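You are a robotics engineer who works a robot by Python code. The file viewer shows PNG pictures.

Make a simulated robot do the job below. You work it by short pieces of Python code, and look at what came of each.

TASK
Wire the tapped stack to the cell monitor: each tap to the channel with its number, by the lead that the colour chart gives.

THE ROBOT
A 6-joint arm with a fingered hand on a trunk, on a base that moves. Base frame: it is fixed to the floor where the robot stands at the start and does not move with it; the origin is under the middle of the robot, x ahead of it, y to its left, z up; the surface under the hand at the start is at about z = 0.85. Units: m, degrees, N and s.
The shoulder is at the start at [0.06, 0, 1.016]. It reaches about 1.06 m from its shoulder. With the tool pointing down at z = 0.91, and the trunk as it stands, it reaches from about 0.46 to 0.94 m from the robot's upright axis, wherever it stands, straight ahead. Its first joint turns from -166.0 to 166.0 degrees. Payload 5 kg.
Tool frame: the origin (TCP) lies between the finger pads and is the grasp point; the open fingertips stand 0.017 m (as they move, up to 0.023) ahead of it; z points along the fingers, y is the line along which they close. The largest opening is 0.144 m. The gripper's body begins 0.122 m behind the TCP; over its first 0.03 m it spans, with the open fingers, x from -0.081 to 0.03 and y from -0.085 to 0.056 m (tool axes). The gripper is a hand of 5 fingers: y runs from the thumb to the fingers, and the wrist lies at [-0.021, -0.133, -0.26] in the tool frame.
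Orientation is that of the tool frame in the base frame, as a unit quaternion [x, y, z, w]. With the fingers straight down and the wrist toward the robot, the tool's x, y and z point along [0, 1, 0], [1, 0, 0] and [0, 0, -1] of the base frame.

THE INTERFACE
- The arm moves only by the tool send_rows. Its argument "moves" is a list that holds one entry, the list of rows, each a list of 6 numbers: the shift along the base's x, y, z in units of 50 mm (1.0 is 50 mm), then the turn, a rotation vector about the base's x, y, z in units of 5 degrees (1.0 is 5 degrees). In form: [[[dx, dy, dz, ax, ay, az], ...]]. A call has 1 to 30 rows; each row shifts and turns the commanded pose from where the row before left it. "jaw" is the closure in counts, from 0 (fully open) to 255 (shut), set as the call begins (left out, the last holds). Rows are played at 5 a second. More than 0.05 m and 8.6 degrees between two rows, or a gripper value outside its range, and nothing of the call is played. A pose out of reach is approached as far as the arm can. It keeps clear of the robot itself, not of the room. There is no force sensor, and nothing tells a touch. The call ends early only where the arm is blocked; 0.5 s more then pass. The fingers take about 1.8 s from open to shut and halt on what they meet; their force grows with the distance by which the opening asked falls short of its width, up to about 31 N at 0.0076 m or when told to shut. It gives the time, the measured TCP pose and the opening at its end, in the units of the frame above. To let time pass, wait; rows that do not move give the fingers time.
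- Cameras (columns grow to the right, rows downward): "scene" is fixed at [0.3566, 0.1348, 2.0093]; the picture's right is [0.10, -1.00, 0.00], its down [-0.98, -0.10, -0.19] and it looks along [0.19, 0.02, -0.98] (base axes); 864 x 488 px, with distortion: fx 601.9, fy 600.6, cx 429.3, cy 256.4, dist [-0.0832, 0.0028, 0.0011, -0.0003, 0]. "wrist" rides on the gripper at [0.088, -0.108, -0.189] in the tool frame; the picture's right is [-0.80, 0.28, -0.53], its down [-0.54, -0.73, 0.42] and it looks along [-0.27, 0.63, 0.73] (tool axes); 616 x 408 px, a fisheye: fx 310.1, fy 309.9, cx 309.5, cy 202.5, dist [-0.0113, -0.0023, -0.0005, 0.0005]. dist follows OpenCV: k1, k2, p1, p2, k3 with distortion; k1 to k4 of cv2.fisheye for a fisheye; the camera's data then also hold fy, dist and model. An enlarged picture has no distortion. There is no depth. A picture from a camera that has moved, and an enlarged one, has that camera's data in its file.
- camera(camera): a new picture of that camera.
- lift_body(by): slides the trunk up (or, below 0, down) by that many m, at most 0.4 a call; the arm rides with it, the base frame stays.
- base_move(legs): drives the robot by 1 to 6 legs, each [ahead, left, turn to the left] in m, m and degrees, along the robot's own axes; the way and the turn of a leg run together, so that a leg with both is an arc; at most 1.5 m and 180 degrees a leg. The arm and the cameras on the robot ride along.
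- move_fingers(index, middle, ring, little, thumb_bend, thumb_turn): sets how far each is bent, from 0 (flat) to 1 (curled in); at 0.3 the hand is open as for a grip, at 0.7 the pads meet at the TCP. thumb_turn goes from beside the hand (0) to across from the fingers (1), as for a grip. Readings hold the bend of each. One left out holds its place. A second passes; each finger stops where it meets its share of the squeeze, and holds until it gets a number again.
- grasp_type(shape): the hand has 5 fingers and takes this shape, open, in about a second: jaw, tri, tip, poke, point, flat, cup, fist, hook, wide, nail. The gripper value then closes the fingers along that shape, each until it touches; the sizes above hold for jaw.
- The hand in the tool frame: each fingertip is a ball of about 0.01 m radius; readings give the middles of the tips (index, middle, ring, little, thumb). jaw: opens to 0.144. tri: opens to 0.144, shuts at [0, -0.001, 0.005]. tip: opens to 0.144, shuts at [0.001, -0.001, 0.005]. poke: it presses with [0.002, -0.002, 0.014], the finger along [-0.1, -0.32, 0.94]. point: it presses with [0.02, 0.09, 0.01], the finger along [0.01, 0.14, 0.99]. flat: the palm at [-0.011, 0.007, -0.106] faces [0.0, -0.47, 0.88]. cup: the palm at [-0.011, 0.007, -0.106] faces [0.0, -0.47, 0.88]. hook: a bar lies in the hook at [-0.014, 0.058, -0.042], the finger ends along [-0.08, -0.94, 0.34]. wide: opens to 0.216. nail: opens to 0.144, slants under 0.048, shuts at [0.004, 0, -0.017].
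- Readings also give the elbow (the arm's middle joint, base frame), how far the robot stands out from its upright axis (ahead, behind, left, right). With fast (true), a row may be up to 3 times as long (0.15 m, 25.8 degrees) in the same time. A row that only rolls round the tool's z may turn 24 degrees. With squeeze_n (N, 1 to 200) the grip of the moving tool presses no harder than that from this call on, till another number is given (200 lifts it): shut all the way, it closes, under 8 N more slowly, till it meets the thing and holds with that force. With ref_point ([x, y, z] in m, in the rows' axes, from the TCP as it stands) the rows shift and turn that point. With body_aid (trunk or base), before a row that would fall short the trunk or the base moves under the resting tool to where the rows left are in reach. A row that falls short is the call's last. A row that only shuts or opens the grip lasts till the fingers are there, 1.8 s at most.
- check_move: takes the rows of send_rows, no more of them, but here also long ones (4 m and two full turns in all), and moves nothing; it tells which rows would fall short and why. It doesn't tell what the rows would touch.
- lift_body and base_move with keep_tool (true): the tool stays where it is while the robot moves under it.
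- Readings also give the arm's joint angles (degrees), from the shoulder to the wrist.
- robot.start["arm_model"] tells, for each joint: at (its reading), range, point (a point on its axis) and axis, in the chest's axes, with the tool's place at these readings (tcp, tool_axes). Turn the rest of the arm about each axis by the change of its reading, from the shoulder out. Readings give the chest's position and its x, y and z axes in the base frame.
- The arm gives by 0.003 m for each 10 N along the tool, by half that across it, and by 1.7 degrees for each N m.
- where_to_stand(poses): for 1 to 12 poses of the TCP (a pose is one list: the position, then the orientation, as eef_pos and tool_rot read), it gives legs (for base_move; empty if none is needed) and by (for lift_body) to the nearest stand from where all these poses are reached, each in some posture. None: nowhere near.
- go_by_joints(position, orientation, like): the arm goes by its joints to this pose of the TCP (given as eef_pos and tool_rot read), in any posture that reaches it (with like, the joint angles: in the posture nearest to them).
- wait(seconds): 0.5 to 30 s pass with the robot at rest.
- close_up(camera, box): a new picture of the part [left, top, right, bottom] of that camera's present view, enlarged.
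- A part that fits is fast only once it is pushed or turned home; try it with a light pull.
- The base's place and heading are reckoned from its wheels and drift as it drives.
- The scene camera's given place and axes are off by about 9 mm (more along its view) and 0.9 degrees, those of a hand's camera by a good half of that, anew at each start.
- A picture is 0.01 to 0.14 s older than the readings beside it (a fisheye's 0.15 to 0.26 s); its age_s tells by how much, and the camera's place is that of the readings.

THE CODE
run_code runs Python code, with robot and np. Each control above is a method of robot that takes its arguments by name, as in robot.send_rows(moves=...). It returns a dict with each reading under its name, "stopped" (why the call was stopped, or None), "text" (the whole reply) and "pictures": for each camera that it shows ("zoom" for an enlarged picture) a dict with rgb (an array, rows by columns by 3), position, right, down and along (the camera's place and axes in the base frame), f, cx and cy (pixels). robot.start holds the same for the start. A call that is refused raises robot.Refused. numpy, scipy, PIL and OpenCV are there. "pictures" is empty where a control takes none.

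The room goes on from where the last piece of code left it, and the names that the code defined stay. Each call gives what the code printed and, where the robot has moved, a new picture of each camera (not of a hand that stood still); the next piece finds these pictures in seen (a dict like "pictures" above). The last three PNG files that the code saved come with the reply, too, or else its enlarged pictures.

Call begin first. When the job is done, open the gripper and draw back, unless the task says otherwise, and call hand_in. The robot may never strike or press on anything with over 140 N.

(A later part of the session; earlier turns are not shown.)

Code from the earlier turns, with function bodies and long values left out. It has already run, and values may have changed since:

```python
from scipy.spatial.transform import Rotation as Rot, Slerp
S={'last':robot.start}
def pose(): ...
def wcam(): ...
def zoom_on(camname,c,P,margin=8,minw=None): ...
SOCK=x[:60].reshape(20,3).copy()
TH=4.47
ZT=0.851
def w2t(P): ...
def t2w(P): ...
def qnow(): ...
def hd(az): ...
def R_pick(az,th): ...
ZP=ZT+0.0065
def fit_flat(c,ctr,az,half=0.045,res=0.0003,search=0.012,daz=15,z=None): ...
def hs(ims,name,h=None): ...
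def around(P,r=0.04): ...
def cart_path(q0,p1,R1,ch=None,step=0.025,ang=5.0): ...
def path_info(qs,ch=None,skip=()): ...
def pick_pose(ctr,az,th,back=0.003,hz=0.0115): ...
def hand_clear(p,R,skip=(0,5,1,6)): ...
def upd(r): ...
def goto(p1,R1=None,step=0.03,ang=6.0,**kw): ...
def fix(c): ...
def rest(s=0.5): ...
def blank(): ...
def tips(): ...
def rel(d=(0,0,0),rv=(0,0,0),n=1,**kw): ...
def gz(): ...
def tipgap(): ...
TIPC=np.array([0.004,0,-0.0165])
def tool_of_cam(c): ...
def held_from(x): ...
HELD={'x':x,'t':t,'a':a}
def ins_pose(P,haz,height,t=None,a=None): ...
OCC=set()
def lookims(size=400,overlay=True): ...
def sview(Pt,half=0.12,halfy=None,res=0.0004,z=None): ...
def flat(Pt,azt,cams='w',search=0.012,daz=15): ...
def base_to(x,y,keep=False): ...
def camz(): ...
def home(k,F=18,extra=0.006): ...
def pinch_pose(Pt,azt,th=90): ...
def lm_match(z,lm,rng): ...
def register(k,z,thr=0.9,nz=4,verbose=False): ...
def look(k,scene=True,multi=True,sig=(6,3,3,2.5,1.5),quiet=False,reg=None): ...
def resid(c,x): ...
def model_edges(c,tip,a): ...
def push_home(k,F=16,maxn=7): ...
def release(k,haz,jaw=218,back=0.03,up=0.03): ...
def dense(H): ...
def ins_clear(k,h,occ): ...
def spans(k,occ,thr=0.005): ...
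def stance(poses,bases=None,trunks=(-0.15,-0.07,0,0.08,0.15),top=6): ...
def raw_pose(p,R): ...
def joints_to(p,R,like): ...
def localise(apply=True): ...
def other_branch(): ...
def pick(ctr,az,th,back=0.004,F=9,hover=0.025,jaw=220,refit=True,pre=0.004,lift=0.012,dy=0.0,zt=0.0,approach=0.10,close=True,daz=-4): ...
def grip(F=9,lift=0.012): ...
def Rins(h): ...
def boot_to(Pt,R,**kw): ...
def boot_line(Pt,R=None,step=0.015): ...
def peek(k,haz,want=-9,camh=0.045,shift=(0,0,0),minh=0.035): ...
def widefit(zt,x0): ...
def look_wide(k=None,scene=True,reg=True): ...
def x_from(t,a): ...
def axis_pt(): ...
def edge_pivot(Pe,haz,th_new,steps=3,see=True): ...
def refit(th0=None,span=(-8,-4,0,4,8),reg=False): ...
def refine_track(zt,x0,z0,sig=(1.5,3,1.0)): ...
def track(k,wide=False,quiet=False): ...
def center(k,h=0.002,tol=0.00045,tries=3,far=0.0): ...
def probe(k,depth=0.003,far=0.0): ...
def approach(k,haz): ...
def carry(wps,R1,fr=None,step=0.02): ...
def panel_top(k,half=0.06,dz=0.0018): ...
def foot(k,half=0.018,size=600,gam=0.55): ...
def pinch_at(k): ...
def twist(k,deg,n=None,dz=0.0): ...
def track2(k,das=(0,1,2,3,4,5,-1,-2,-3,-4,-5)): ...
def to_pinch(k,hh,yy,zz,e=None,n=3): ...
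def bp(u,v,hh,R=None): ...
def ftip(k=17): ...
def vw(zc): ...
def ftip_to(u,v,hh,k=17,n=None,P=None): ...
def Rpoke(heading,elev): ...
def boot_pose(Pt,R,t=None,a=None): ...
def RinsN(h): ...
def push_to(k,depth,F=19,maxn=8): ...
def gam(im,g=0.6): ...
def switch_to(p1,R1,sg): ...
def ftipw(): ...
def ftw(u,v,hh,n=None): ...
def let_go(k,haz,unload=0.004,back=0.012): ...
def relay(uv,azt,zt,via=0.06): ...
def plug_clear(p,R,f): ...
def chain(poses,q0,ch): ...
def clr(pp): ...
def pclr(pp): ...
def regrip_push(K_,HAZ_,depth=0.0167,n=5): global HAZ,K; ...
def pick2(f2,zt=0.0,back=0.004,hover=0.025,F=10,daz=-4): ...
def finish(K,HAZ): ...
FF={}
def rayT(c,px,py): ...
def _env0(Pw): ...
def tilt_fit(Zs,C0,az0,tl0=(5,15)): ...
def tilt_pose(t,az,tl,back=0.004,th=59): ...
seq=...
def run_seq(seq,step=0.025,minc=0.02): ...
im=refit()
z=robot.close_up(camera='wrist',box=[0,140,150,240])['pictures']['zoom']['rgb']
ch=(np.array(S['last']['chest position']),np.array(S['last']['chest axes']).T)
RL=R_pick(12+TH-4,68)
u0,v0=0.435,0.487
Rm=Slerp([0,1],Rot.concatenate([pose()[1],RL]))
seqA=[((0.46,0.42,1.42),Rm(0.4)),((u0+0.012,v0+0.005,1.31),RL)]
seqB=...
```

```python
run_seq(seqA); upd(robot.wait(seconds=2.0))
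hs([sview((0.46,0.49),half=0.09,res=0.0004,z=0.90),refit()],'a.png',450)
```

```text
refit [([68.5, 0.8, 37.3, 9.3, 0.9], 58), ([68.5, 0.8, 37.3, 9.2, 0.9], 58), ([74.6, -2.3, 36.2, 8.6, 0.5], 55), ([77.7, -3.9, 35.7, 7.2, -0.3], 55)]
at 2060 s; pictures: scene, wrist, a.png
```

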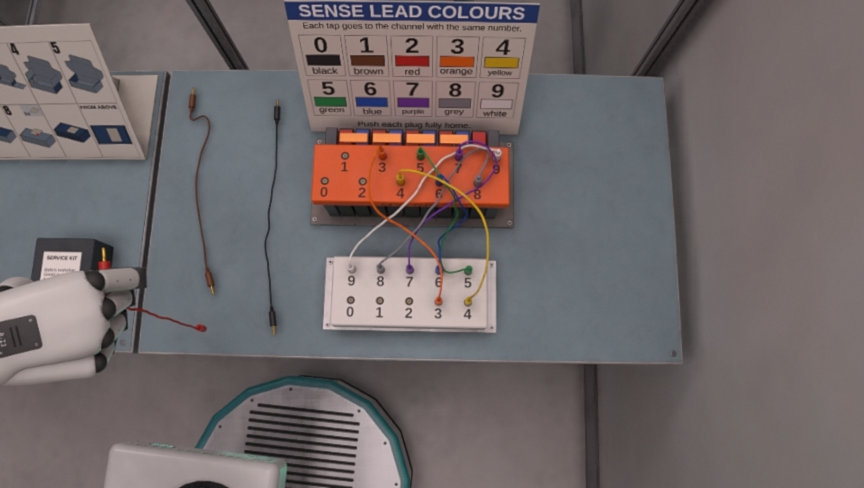

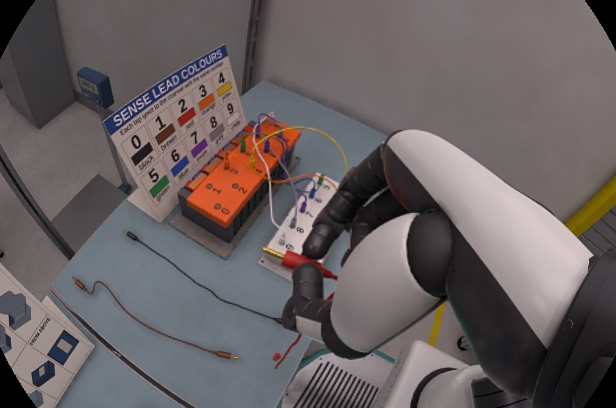

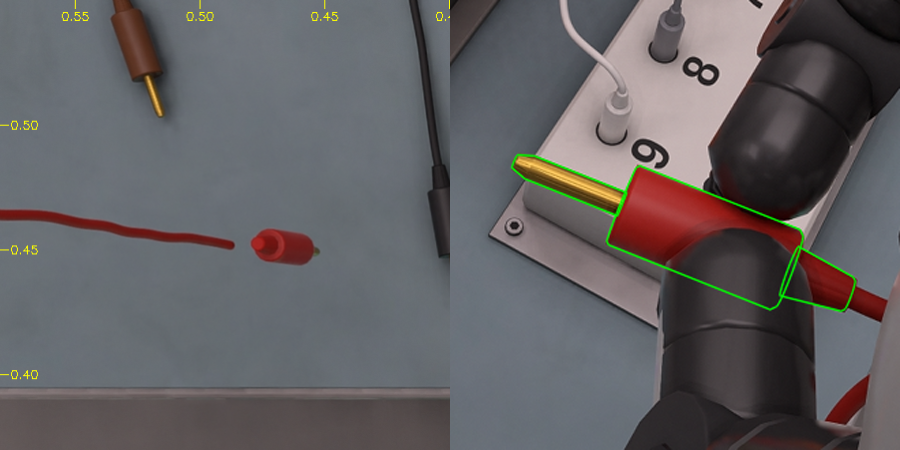

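```python
rel([0,0,-0.028],n=8); rel([0,0,-0.012],n=25); rest()
ims=[sview((0.46,0.49),half=0.09,res=0.0005,z=0.86)]; upd(robot.wait(seconds=0.6)); ims.append(sview((0.46,0.49),half=0.09,res=0.0005,z=0.86))
hs(ims,'a.png',400); print(w2t(pose()[0]+pose()[1].apply(HELD['t']-0.056*HELD['a'])))
```

```text
[0.4474 0.4932 1.2698]
at 2072 s; pictures: scene, wrist, a.png
```

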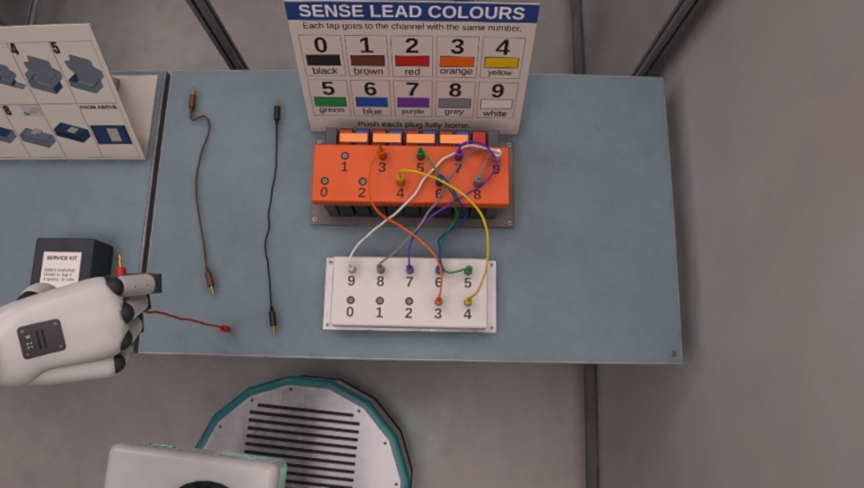

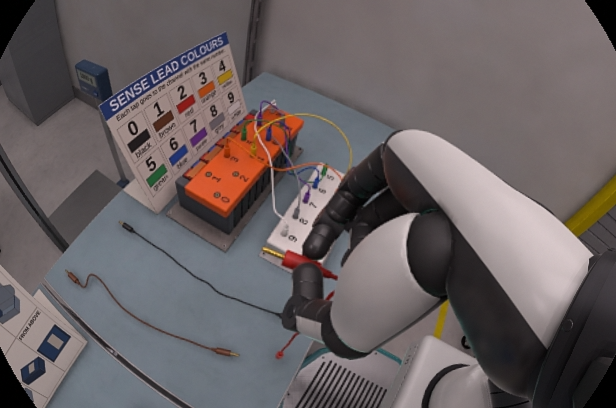

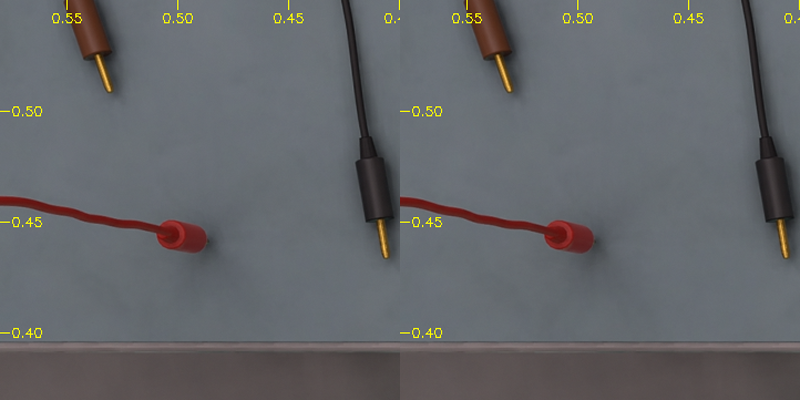

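```python
u0,v0=0.44,0.485
seqB=[((u0+du,v0+0.005+dv,z),RL) for du,dv,z in [(0.06,0,1.262),(0.12,0.0,1.235),(0.2,0.002,1.19),(0.3,0.008,1.10),(0.38,0.013,0.98),(0.412,0.015,0.895)]]
run_seq(seqB,step=0.02)
im2=refit(); hs([im2,sview((0.66,0.52),half=0.14,halfy=0.28,res=0.001)],'a.png',500)
```

```text
refit [([64.5, -0.5, 38.0, 8.4, 0.2], 66), ([64.5, -0.5, 38.0, 8.4, 0.2], 66), ([64.5, -0.5, 38.0, 8.4, 0.2], 66), ([77.8, -7.3, 35.8, 8.1, -0.1], 54)]
at 2084 s; pictures: scene, wrist, a.png
```

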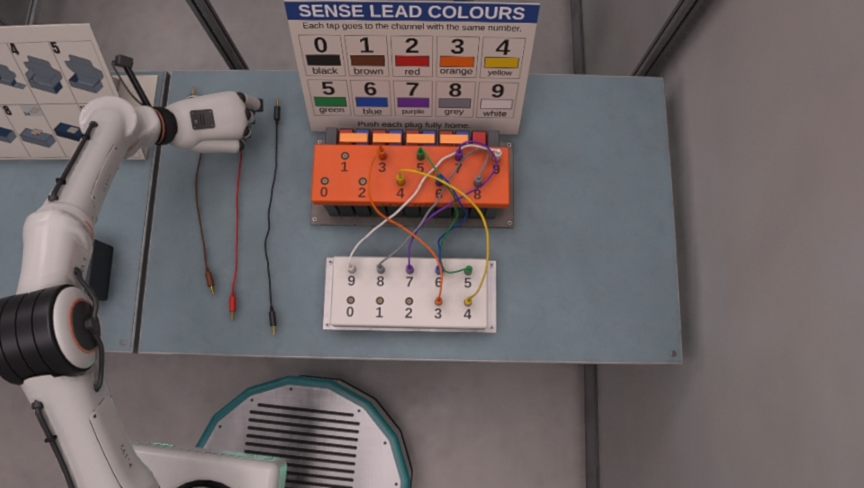

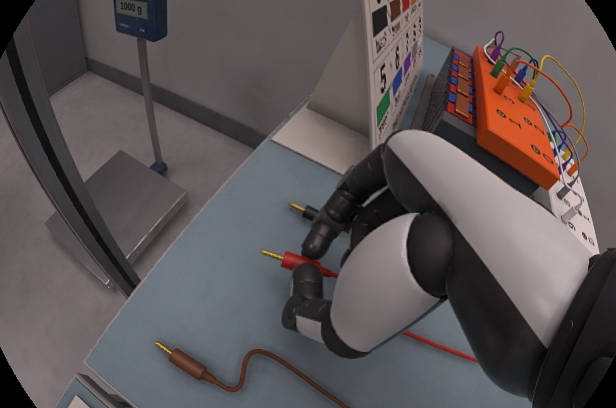

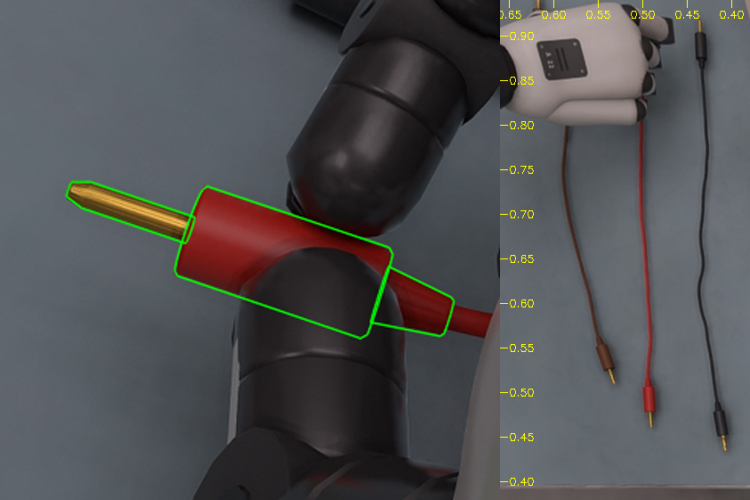

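```python
p1,R1=pick_pose(t2w([0.878,0.512,0]),3+TH-4,61,0.004,0.0095); print(clr((p1,R1)),plug_clear(p1,R1,FF['kf']),plug_clear(p1,R1,FF['bf']))
goto(p1+[0,0,0.014],R1,step=0.01,ang=3); rest(); pc,Rc,_=camz(); print(np.round((pc-p1)*1000,1))
rel(p1+[0,0,-0.002]-pc,n=4); rest(); rel(jaw=220,squeeze_n=9); rest(); rel([0,0,0.014],n=2); rest()
f2=flat((0.88,0.512),3,'w',daz=20); pp=pick_pose(f2[0],f2[1]-4,59,0.004,0.0095); print(clr(pp),plug_clear(*pp,FF['kf']),plug_clear(*pp,FF['bf'])); hs([f2[3]],'a.png',330)
```

```text
{'sign': 0.0783, 'sign2': 0.0457} (0.0182, 28, -0.012) (0.0487, 6, -0.023)
[ 3.   0.4 13.5]
flat w [0.8797 0.5143] az_t -19.5 score 9.3
{'sign': 0.0935, 'sign2': 0.0186} (0.0301, 1, -0.012) (0.04, 34, -0.012)
at 2091 s; pictures: scene, wrist, a.png
```

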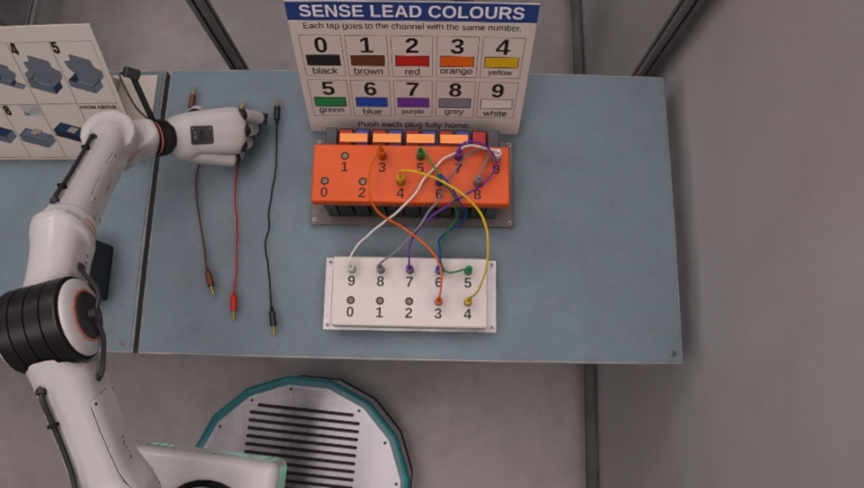

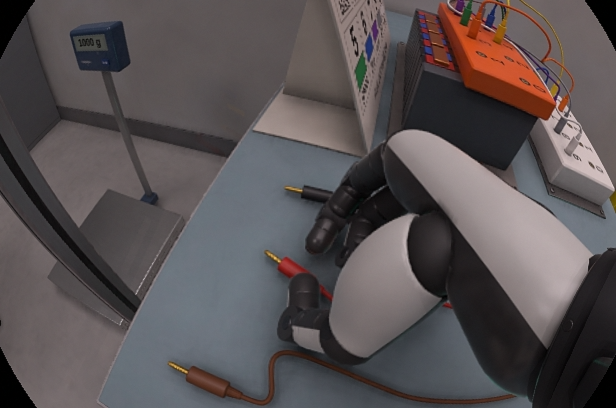

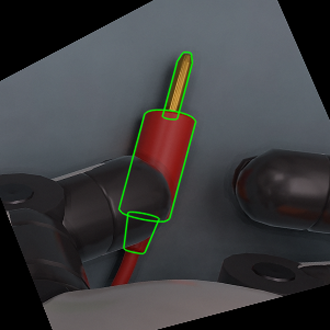

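```python
ch=(np.array(S['last']['chest position']),np.array(S['last']['chest axes']).T)
HELD['x']=np.array([58,-4,35.5,7,0.]); HELD['t'],HELD['a']=held_from(HELD['x'])
pp=pick_pose(f2[0],f2[1]+2,59,0.004,0.0095); print(clr(pp))
K,HAZ=12,90
Rm=Slerp([0,1],Rot.concatenate([pp[1],Rins(HAZ)]))
WP=[(0.84,0.515,0.93),(0.80,0.48,1.04),(0.745,0.35,1.08),(0.702,0.24,1.072)]; FR=[0,0.35,0.75,1]
poses=[(pp[0]+[0,0,0.02],pp[1]),pp]+[boot_pose(P,Rm(f_),HELD['t'],HELD['a']) for P,f_ in zip(WP,FR)]+[ins_pose(SOCK[K],HAZ,-0.017)]
chain(poses,qnow(),ch); print([(h,round(ins_clear(12,h,OCC),3)) for h in (75,90,105,120,135)])
ok,ims=pick2(f2,F=10,hover=0.016,daz=2,back=0.003); print(ok,HELD['x']); hs(ims,'a.png',330)
```

```text
{'sign': 0.089, 'sign2': 0.0269}
   {'n': 4, 'clear': (0.0229, 'table', 12), 'margin': 33.3, 'q6': 66.7, 'end': [-22, 67, 55, -75, 82, 136]}
   {'n': 1, 'clear': (0.007, 'table', 12), 'margin': 34.7, 'q6': 81.3, 'end': [-22, 69, 54, -75, 81, 137]}
   {'n': 4, 'clear': (0.0258, 'table', 12), 'margin': 35.0, 'q6': 81.5, 'end': [-22, 58, 62, -75, 83, 135]}
   {'n': 9, 'clear': (0.0483, 'sign2', 24), 'margin': 42.0, 'q6': 84.1, 'end': [-23, 46, 72, -88, 90, 92]}
   {'n': 10, 'clear': (0.0884, 'sign2', 24), 'margin': 48.0, 'q6': 71.3, 'end': [-14, 30, 99, -102, 71, 64]}
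   {'n': 7, 'clear': (0.073, 'plug13', 10), 'margin': 31.8, 'q6': 54.0, 'end': [-2, 22, 115, -120, 54, 55]}
   {'n': 3, 'clear': (0.0258, 'stack', 2), 'margin': 31.6, 'q6': 54.6, 'end': [-1, 29, 115, -127, 56, 63]}
[(75, np.float64(0.013)), (90, np.float64(0.025)), (105, np.float64(0.036)), (120, np.float64(0.042)), (135, np.float64(0.046))]
down [1.8 2.2 0.5]
moved along,across mm [-1.7 -2.3] daz -13.5 score 11.7
False [58.  -4.  35.5  7.   0. ]
at 2095 s; pictures: scene, wrist, a.png
```

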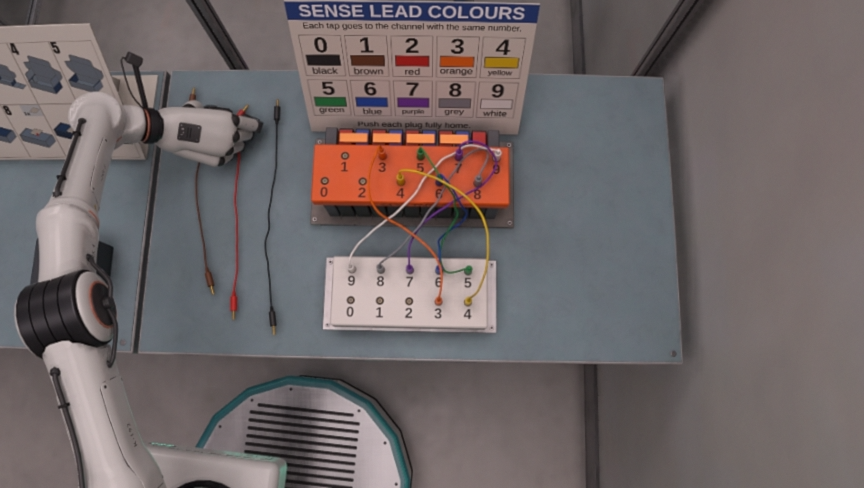

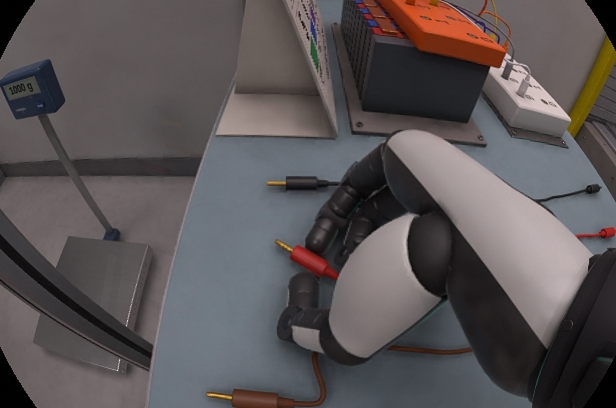

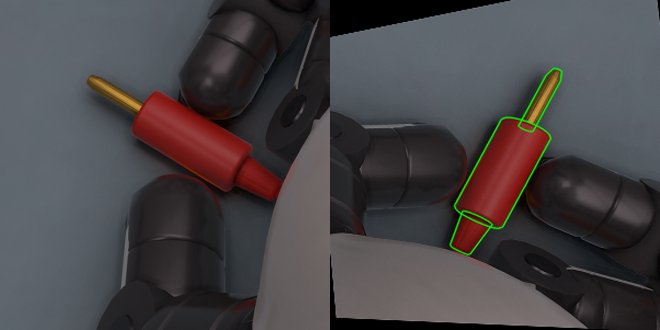

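```python
ims=grip(10); im=refit(); print(HELD['x']); hs(ims+[im],'a.png',330)
```

```text
grip gap 27.5 28.3 z [ 2.3  2.6 12.9]
look lm []  d [0. 0. 0.] held [56.8  1.4 33.1  7.4 -1.7] [68.] gap 28.3
refit [([56.8, 1.4, 33.2, 7.4, -1.7], 69), ([56.8, 1.4, 33.2, 7.4, -1.7], 69), ([56.8, 1.4, 33.2, 7.4, -1.7], 69), ([49.4, 5.2, 33.9, 7.4, -1.8], 50)]
[56.7664  1.4404 33.1565  7.4061 -1.7191]
at 2098 s; pictures: scene, wrist, a.png
```

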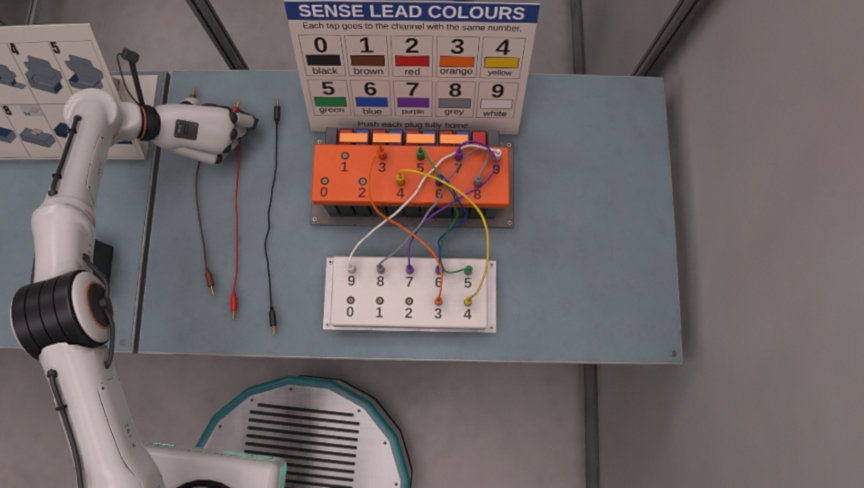

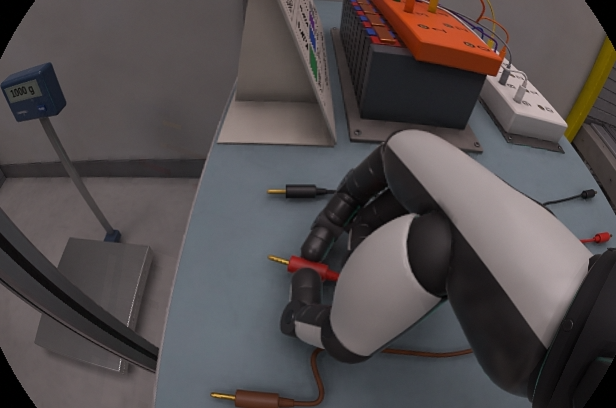

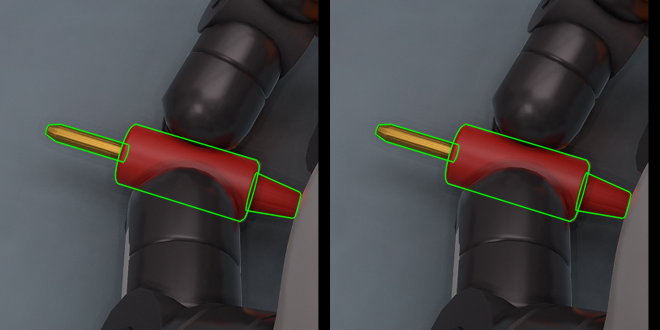

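```python
p1,R1=pick_pose(t2w([0.888,0.508,0]),-8+TH,59,0.002,0.0095); print(clr((p1,R1)),plug_clear(p1,R1,FF['kf']))
goto(p1+[0,0,0.012],R1,step=0.01,ang=3); rest(); pc,Rc,_=camz()
rel(p1+[0,0,-0.002]-pc,n=4); rest(); rel(jaw=221,squeeze_n=9); rest(); rel([0,0,0.008],n=2); rest()
f2=flat((0.888,0.508),-12,'w',daz=22); pp=pick_pose(f2[0],f2[1],59,0.004,0.0095); print(clr(pp),plug_clear(*pp,FF['kf'])); hs([f2[3]],'a.png',330)
```

```text
{'sign': 0.0769, 'sign2': 0.0476} (0.0147, 1, -0.008)
flat w [0.8824 0.5096] az_t -13.0 score 10.1
{'sign': 0.0814, 'sign2': 0.0386} (0.0191, 1, -0.012)
at 2105 s; pictures: scene, wrist, a.png
```

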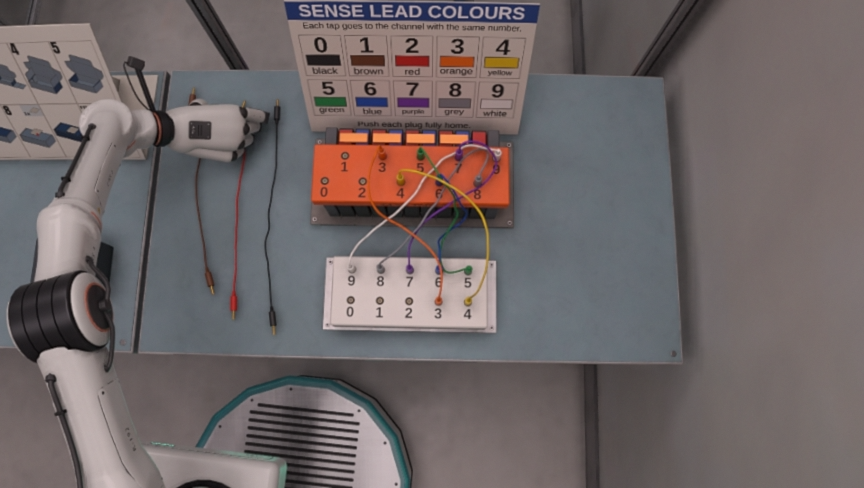

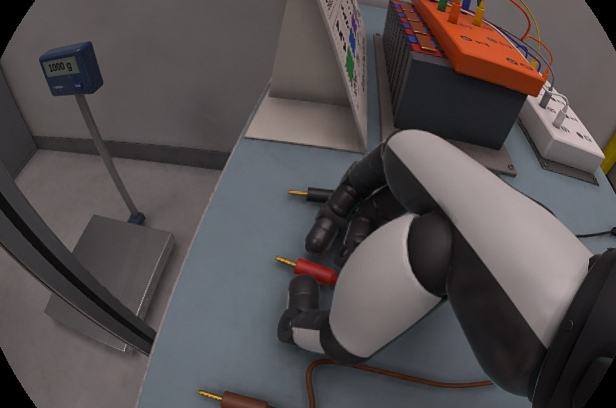

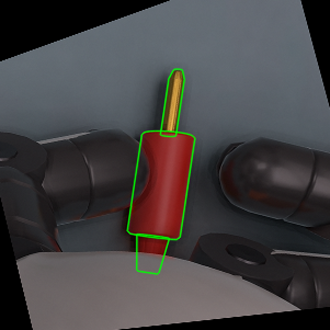

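```python
ok,ims=pick2(f2,F=10,hover=0.013,daz=-3,back=0.0045); print(ok,HELD['x']); hs(ims,'a.png',330)
```

```text
down [-0.6  1.5  0.5]
moved along,across mm [-1.2 -4.1] daz -15.0 score 11.8
False [56.7664  1.4404 33.1565  7.4061 -1.7191]
at 2109 s; pictures: scene, wrist, a.png
```

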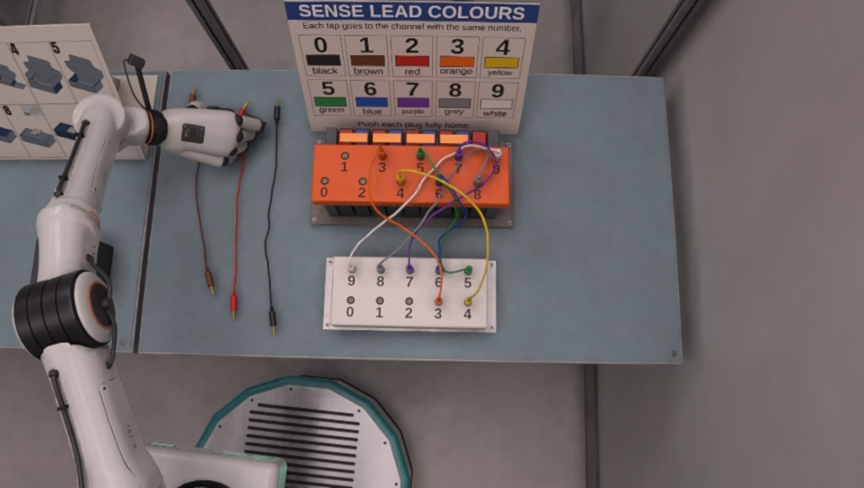

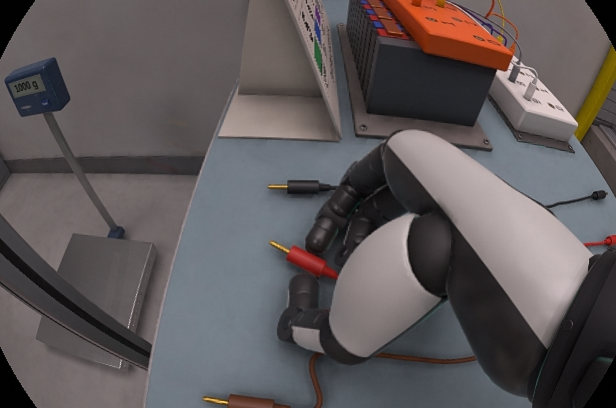

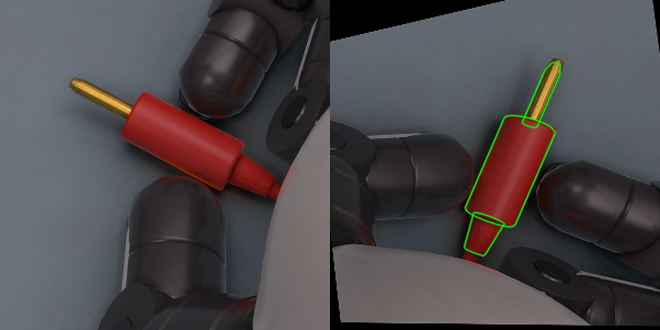

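```python
ims=grip(10); im=refit(); print(HELD['x']); hs(ims+[im],'a.png',330)
```

```text
grip gap 29.3 27.9 z [ 0.4  0.3 13.3]
look lm []  d [0. 0. 0.] held [63.9 -0.6 35.4  7.1 -1.5] [71.] gap 27.9
refit [([64.0, -0.6, 35.4, 7.1, -1.5], 72), ([64.0, -0.6, 35.4, 7.1, -1.5], 72), ([64.0, -0.6, 35.4, 7.1, -1.5], 72), ([74.8, -6.1, 33.8, 9.1, -0.6], 66)]
[63.9625 -0.5749 35.4282  7.1168 -1.5018]
at 2112 s; pictures: scene, wrist, a.png
```

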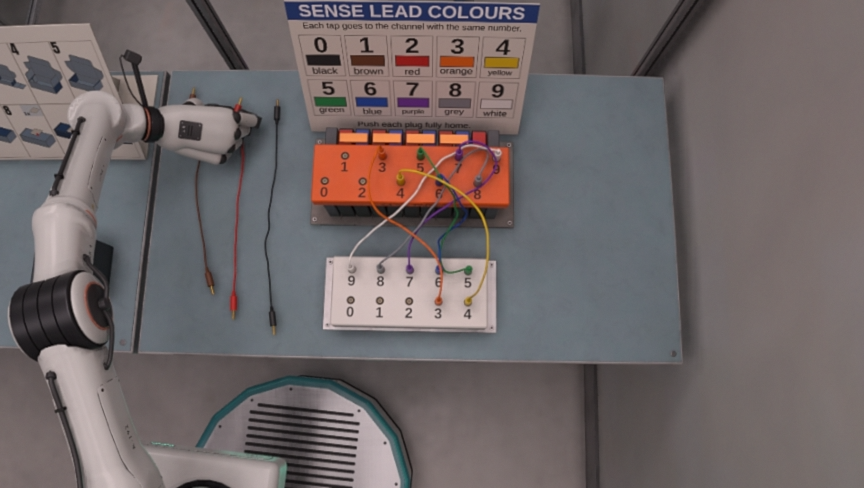

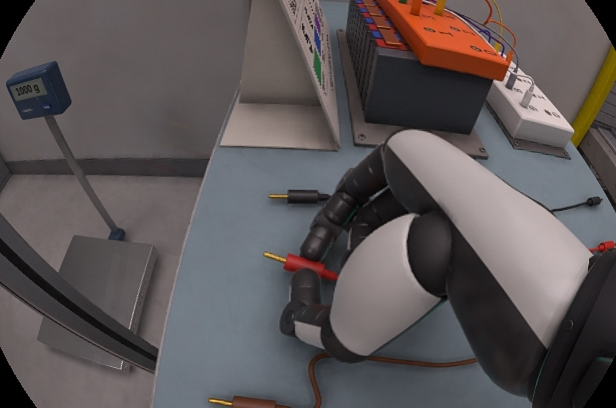

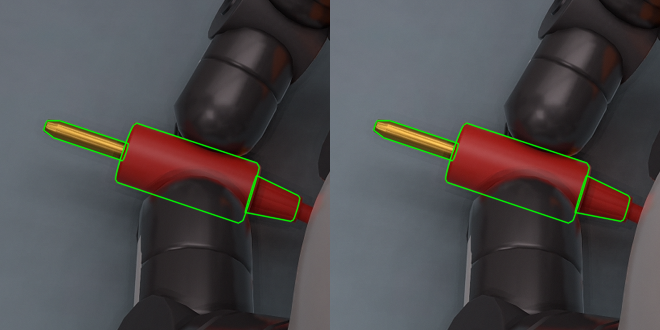

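```python
p1,R1=pick_pose(t2w([0.882,0.506,0]),-16+TH,57,0.004,0.0095); print(clr((p1,R1)),plug_clear(p1,R1,FF['kf']),hand_clear(p1,R1))
goto(p1+[0,0,0.012],R1,step=0.01,ang=3); rest(); pc,Rc,_=camz()
rel(p1+[0,0,-0.003]-pc,n=4); rest(); rel(jaw=228,squeeze_n=9); rest(); print(tipgap()); im0=gz()['rgb']
S['pick']=(p1,R1,t2w([0.882,0.506,ZP]),-12+TH,57,0.004)
ims=grip(10); im=refit(); print(HELD['x']); hs([im0,im],'a.png',330)
```

```text
{'sign': 0.08, 'sign2': 0.0362} (0.0174, 1, -0.012) (0.0018, 'table', 14)
37.6
grip gap 26.7 27.8 z [ 1.9  0.4 11.7]
look lm []  d [0. 0. 0.] held [55.5 -5.9 30.1  7.9 -2. ] [66.] gap 27.8
refit [([55.5, -5.9, 30.0, 7.8, -2.0], 66), ([55.5, -5.9, 30.0, 7.8, -2.0], 66), ([55.5, -5.9, 30.0, 7.8, -2.0], 66), ([55.4, -5.9, 30.0, 7.8, -2.0], 66)]
[55.5211 -5.9298 30.0462  7.8285 -1.9846]
at 2120 s; pictures: scene, wrist, a.png
```

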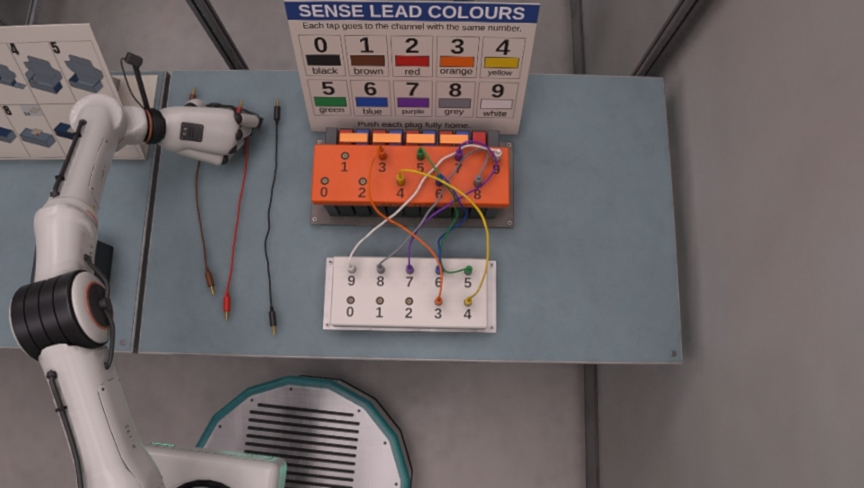

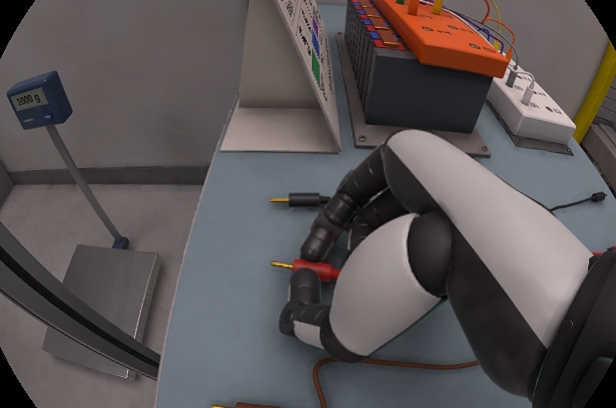

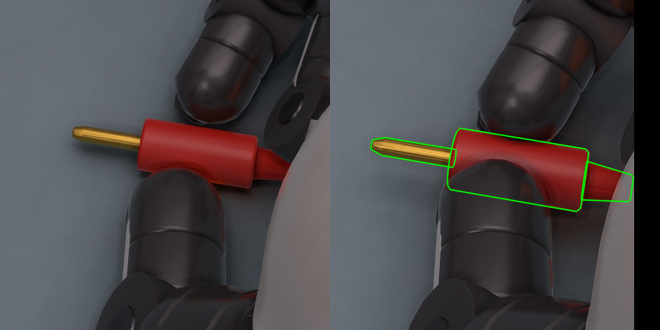

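```python
def low_fit(ctr,az):
    z=fix(zoom_on('wrist',fix(wcam()),around(ctr),3,103)); f=fit_flat(z,ctr,az,search=0.012,daz=20); pc,Rc=tool_of_cam(z)
    G=pc+Rc@TIPC; a=hd(f[1]); d=f[0]-G; al=d@a; ac=a[0]*d[1]-a[1]*d[0]
    print('plug centre ahead of pinch',round(al*1000,1),'left',round(ac*1000,1),'az_t',round(f[1]-TH,1),'score',round(f[2],1),'tip h',round((G[2]-ZT)*1000,1)); return f,al,ac
p1,R1=pick_pose(t2w([0.862,0.508,0]),-12+TH,59,0.000,0.0095); print(clr((p1,R1)),plug_clear(p1,R1,FF['kf']))
goto(p1+[0,0,0.012],R1,step=0.01,ang=3); rest(); pc,Rc,_=camz()
rel(p1+[0,0,-0.002]-pc,n=4); rest(); rel(jaw=221,squeeze_n=9); rest()
f2,al,ac=low_fit(t2w([0.862,0.508,ZP]),-8+TH); ims=[f2[3]]
a=hd(f2[1]); rel([0,0,0.004]); rel(a*(al-0.005)+hd(f2[1]+90)*ac,n=2); rel([0,0,-0.005],n=2); rest()
f2,al,ac=low_fit(f2[0],f2[1]); hs(ims+[f2[3]],'a.png',330)
```

```text
{'sign': 0.0801, 'sign2': 0.0436} (0.0221, 1, -0.023)
plug centre ahead of pinch -3.2 left 0.8 az_t 8.0 score 11.1 tip h 10.8
plug centre ahead of pinch 7.2 left 2.1 az_t 9.5 score 11.3 tip h 9.5
at 2130 s; pictures: scene, wrist, a.png
```

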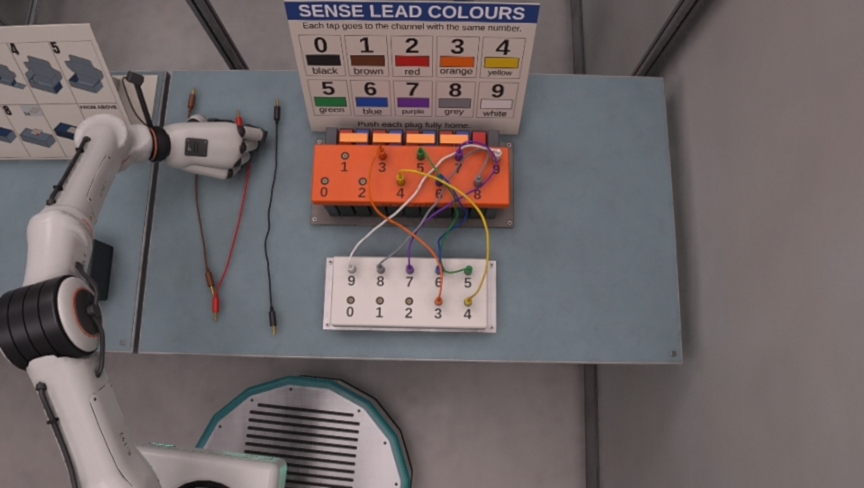

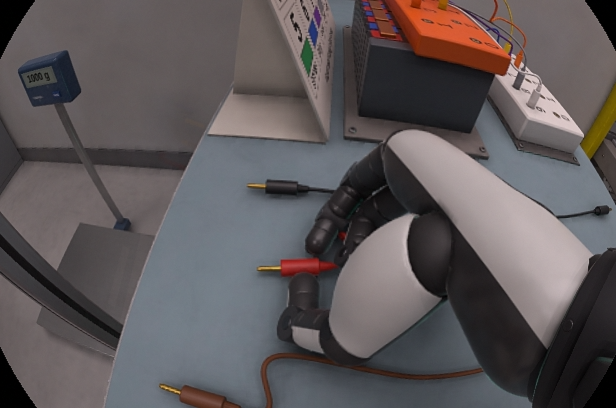

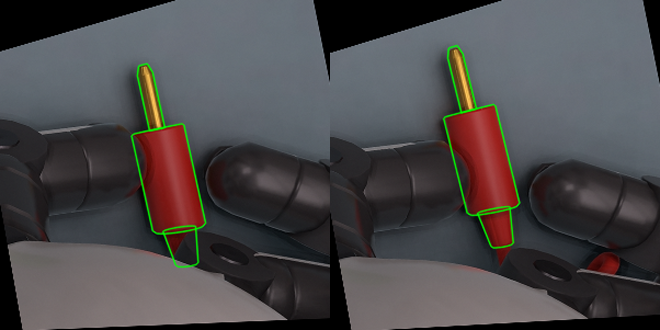

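```python
ok,ims=pick2(f2,F=10,hover=0.013,daz=-6,back=0.0045); print(ok,HELD['x']); hs(ims,'a.png',330)
```

```text
down [1.2 2.7 1.2]
moved along,across mm [ 0.8 -0.4] daz 0.0 score 11.5
grip gap 27.4 28.2 z [ 0.7  0.1 11.2]
look lm []  d [0. 0. 0.] held [63.6 -7.5 35.9  7.3 -1.1] [71.] gap 28.2
True [63.5531 -7.4844 35.9117  7.3389 -1.1005]
at 2138 s; pictures: scene, wrist, a.png
```

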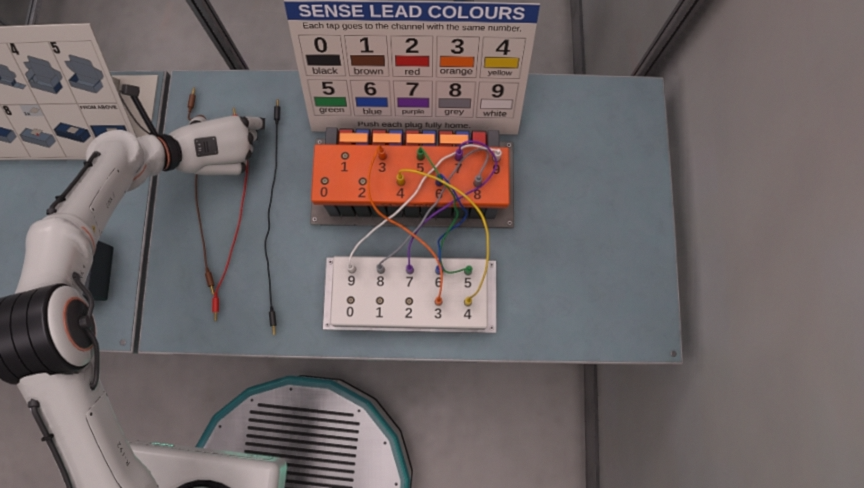

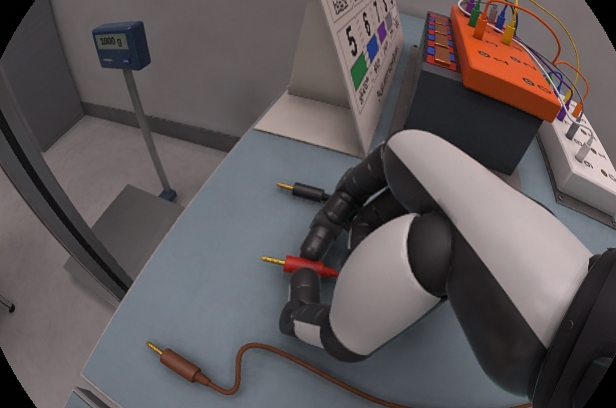

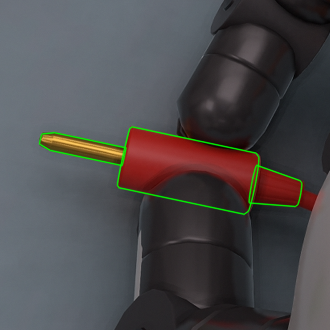

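```python
K,HAZ=12,100
Rm=Slerp([0,1],Rot.concatenate([pose()[1],Rins(HAZ)]))
WP=[(0.825,0.505,0.93),(0.77,0.47,1.04),(0.73,0.35,1.08),(0.702,0.24,1.072)]; FR=[0,0.35,0.75,1]
poses=[boot_pose(P,Rm(f_),HELD['t'],HELD['a']) for P,f_ in zip(WP,FR)]+[ins_pose(SOCK[K],HAZ,-0.017)]
q=chain(poses,qnow(),ch); assert q is not None
carry(WP,Rins(HAZ),fr=FR,step=0.03); rest()
im=refit(); print(tipgap()); hs([im,sview((0.62,0.42),half=0.22,halfy=0.22,res=0.0008)],'a.png',500)
```

```text
{'n': 3, 'clear': (0.0416, 'table', 12), 'margin': 26.0, 'q6': 55.0, 'end': [-20, 45, 86, -79, 56, 142]}
   {'n': 9, 'clear': (0.0737, 'sign', 2), 'margin': 35.0, 'q6': 58.3, 'end': [-22, 33, 94, -90, 70, 100]}
   {'n': 10, 'clear': (0.1163, 'stack', 11), 'margin': 36.0, 'q6': 63.9, 'end': [-14, 24, 111, -114, 64, 73]}
   {'n': 6, 'clear': (0.0781, 'stack', 7), 'margin': 21.8, 'q6': 56.1, 'end': [0, 21, 123, -142, 56, 68]}
   {'n': 3, 'clear': (0.0262, 'stack', 8), 'margin': 15.1, 'q6': 57.8, 'end': [1, 28, 122, -149, 61, 74]}
refit [([65.1, -6.4, 35.6, 7.3, -1.7], 69), ([67.1, -7.4, 35.4, 7.8, -1.4], 66), ([67.2, -7.4, 35.4, 7.8, -1.4], 65), ([55.6, -1.4, 37.7, 6.4, -2.0], 44)]
27.0
at 2146 s; pictures: scene, wrist, a.png
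```

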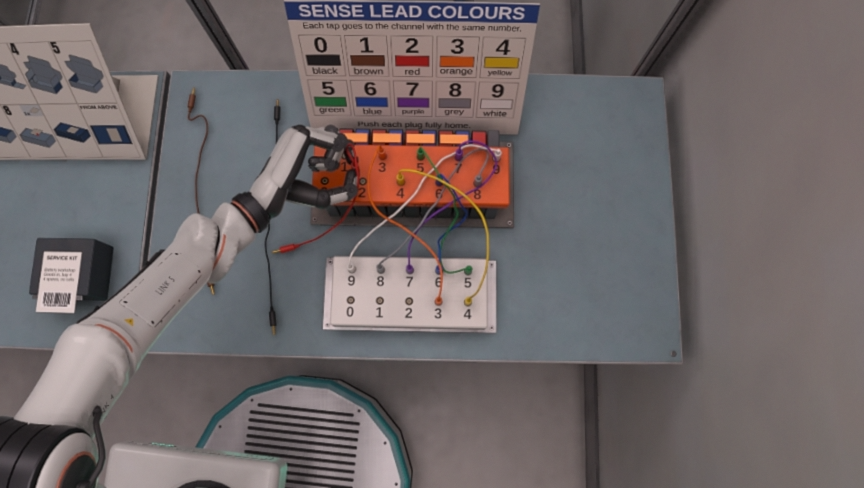

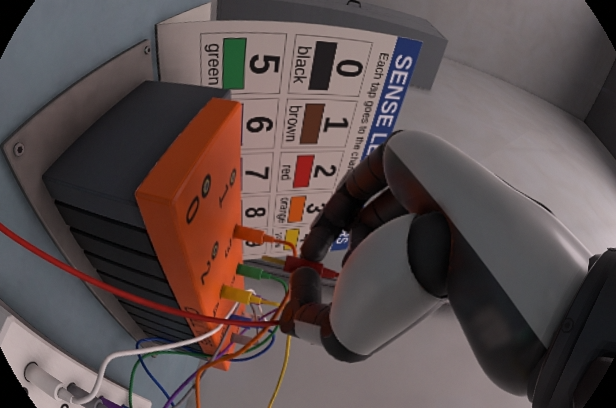

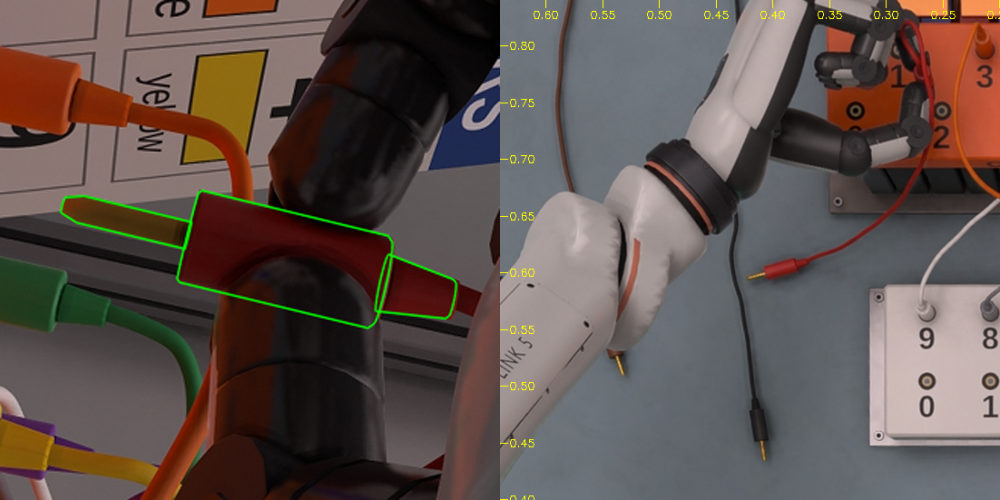

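```python
ims=peek(K,HAZ,want=-12,camh=0.035); hs(ims+lookims(360,False)[1:],'a.png',400); print(HELD['x'],qnow())
```

```text
peek ang -7 up 0.002 [-11.3 -13.3]
look lm [6] [0.16 0.16 0.06] d [-0.1  0.2 -0. ] held [65.7 -7.4 35.3  5.7 -2.5] [57. 44.] gap 27.0
[([65.7, -7.4, 35.3, 5.7, -2.5], 144), ([65.7, -7.3, 35.3, 5.6, -2.6], 144), ([65.7, -7.3, 35.3, 5.6, -2.6], 144), ([65.7, -7.3, 35.3, 5.6, -2.6], 144)]
[65.7053 -7.3721 35.2761  5.6512 -2.545 ] [  -1.6   25.2    0.   122.5 -146.9   67.2   63. ]
at 2147 s; pictures: scene, wrist, a.png
```

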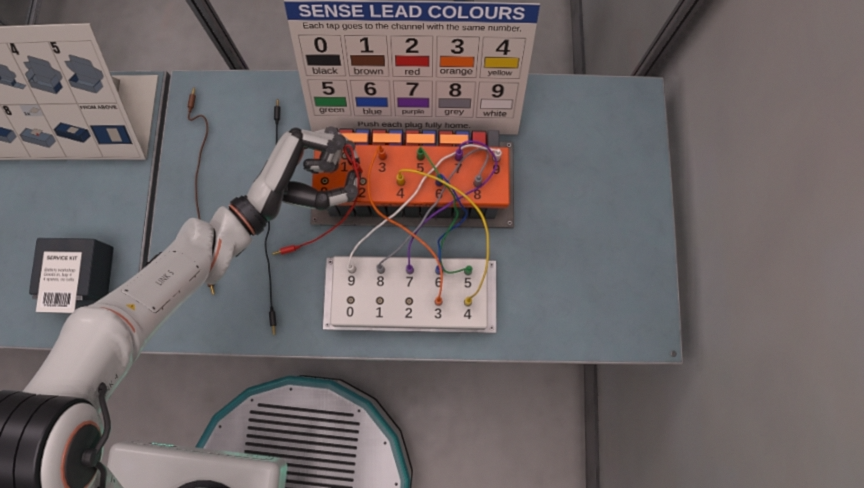

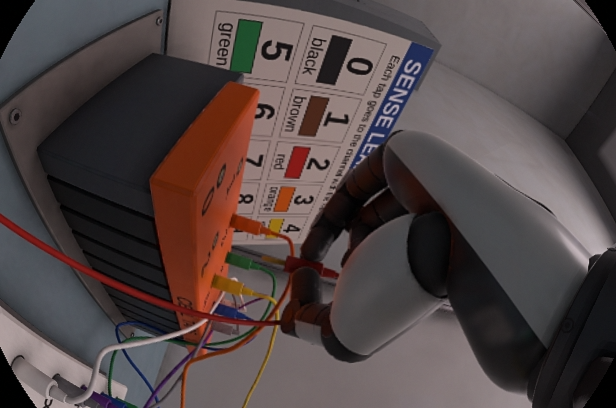

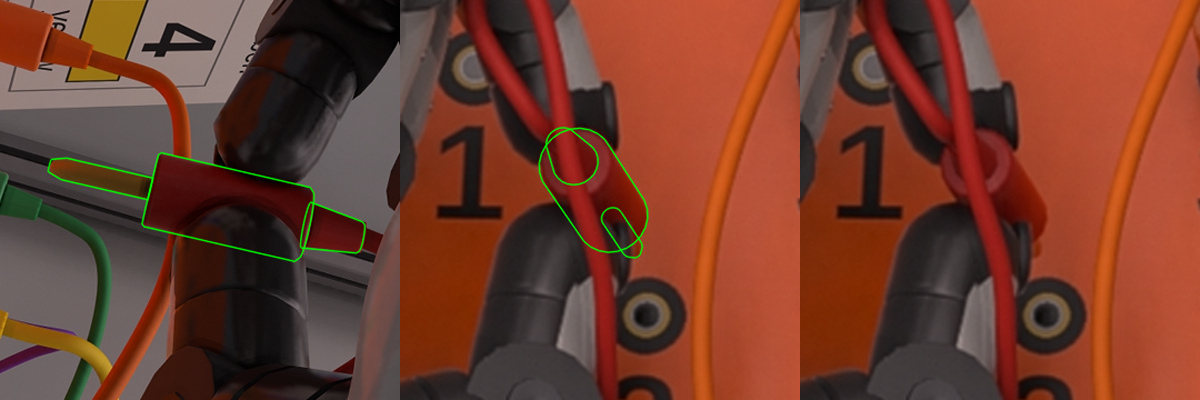

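```python
z=robot.close_up(camera='scene',box=[300,115,400,215])['pictures']['zoom']['rgb']
w=robot.close_up(camera='wrist',box=[270,190,400,340])['pictures']['zoom']['rgb']
hs([gam(z),gam(w)],'a.png',600)
```

```text
at 2147 s; pictures: a.png
```

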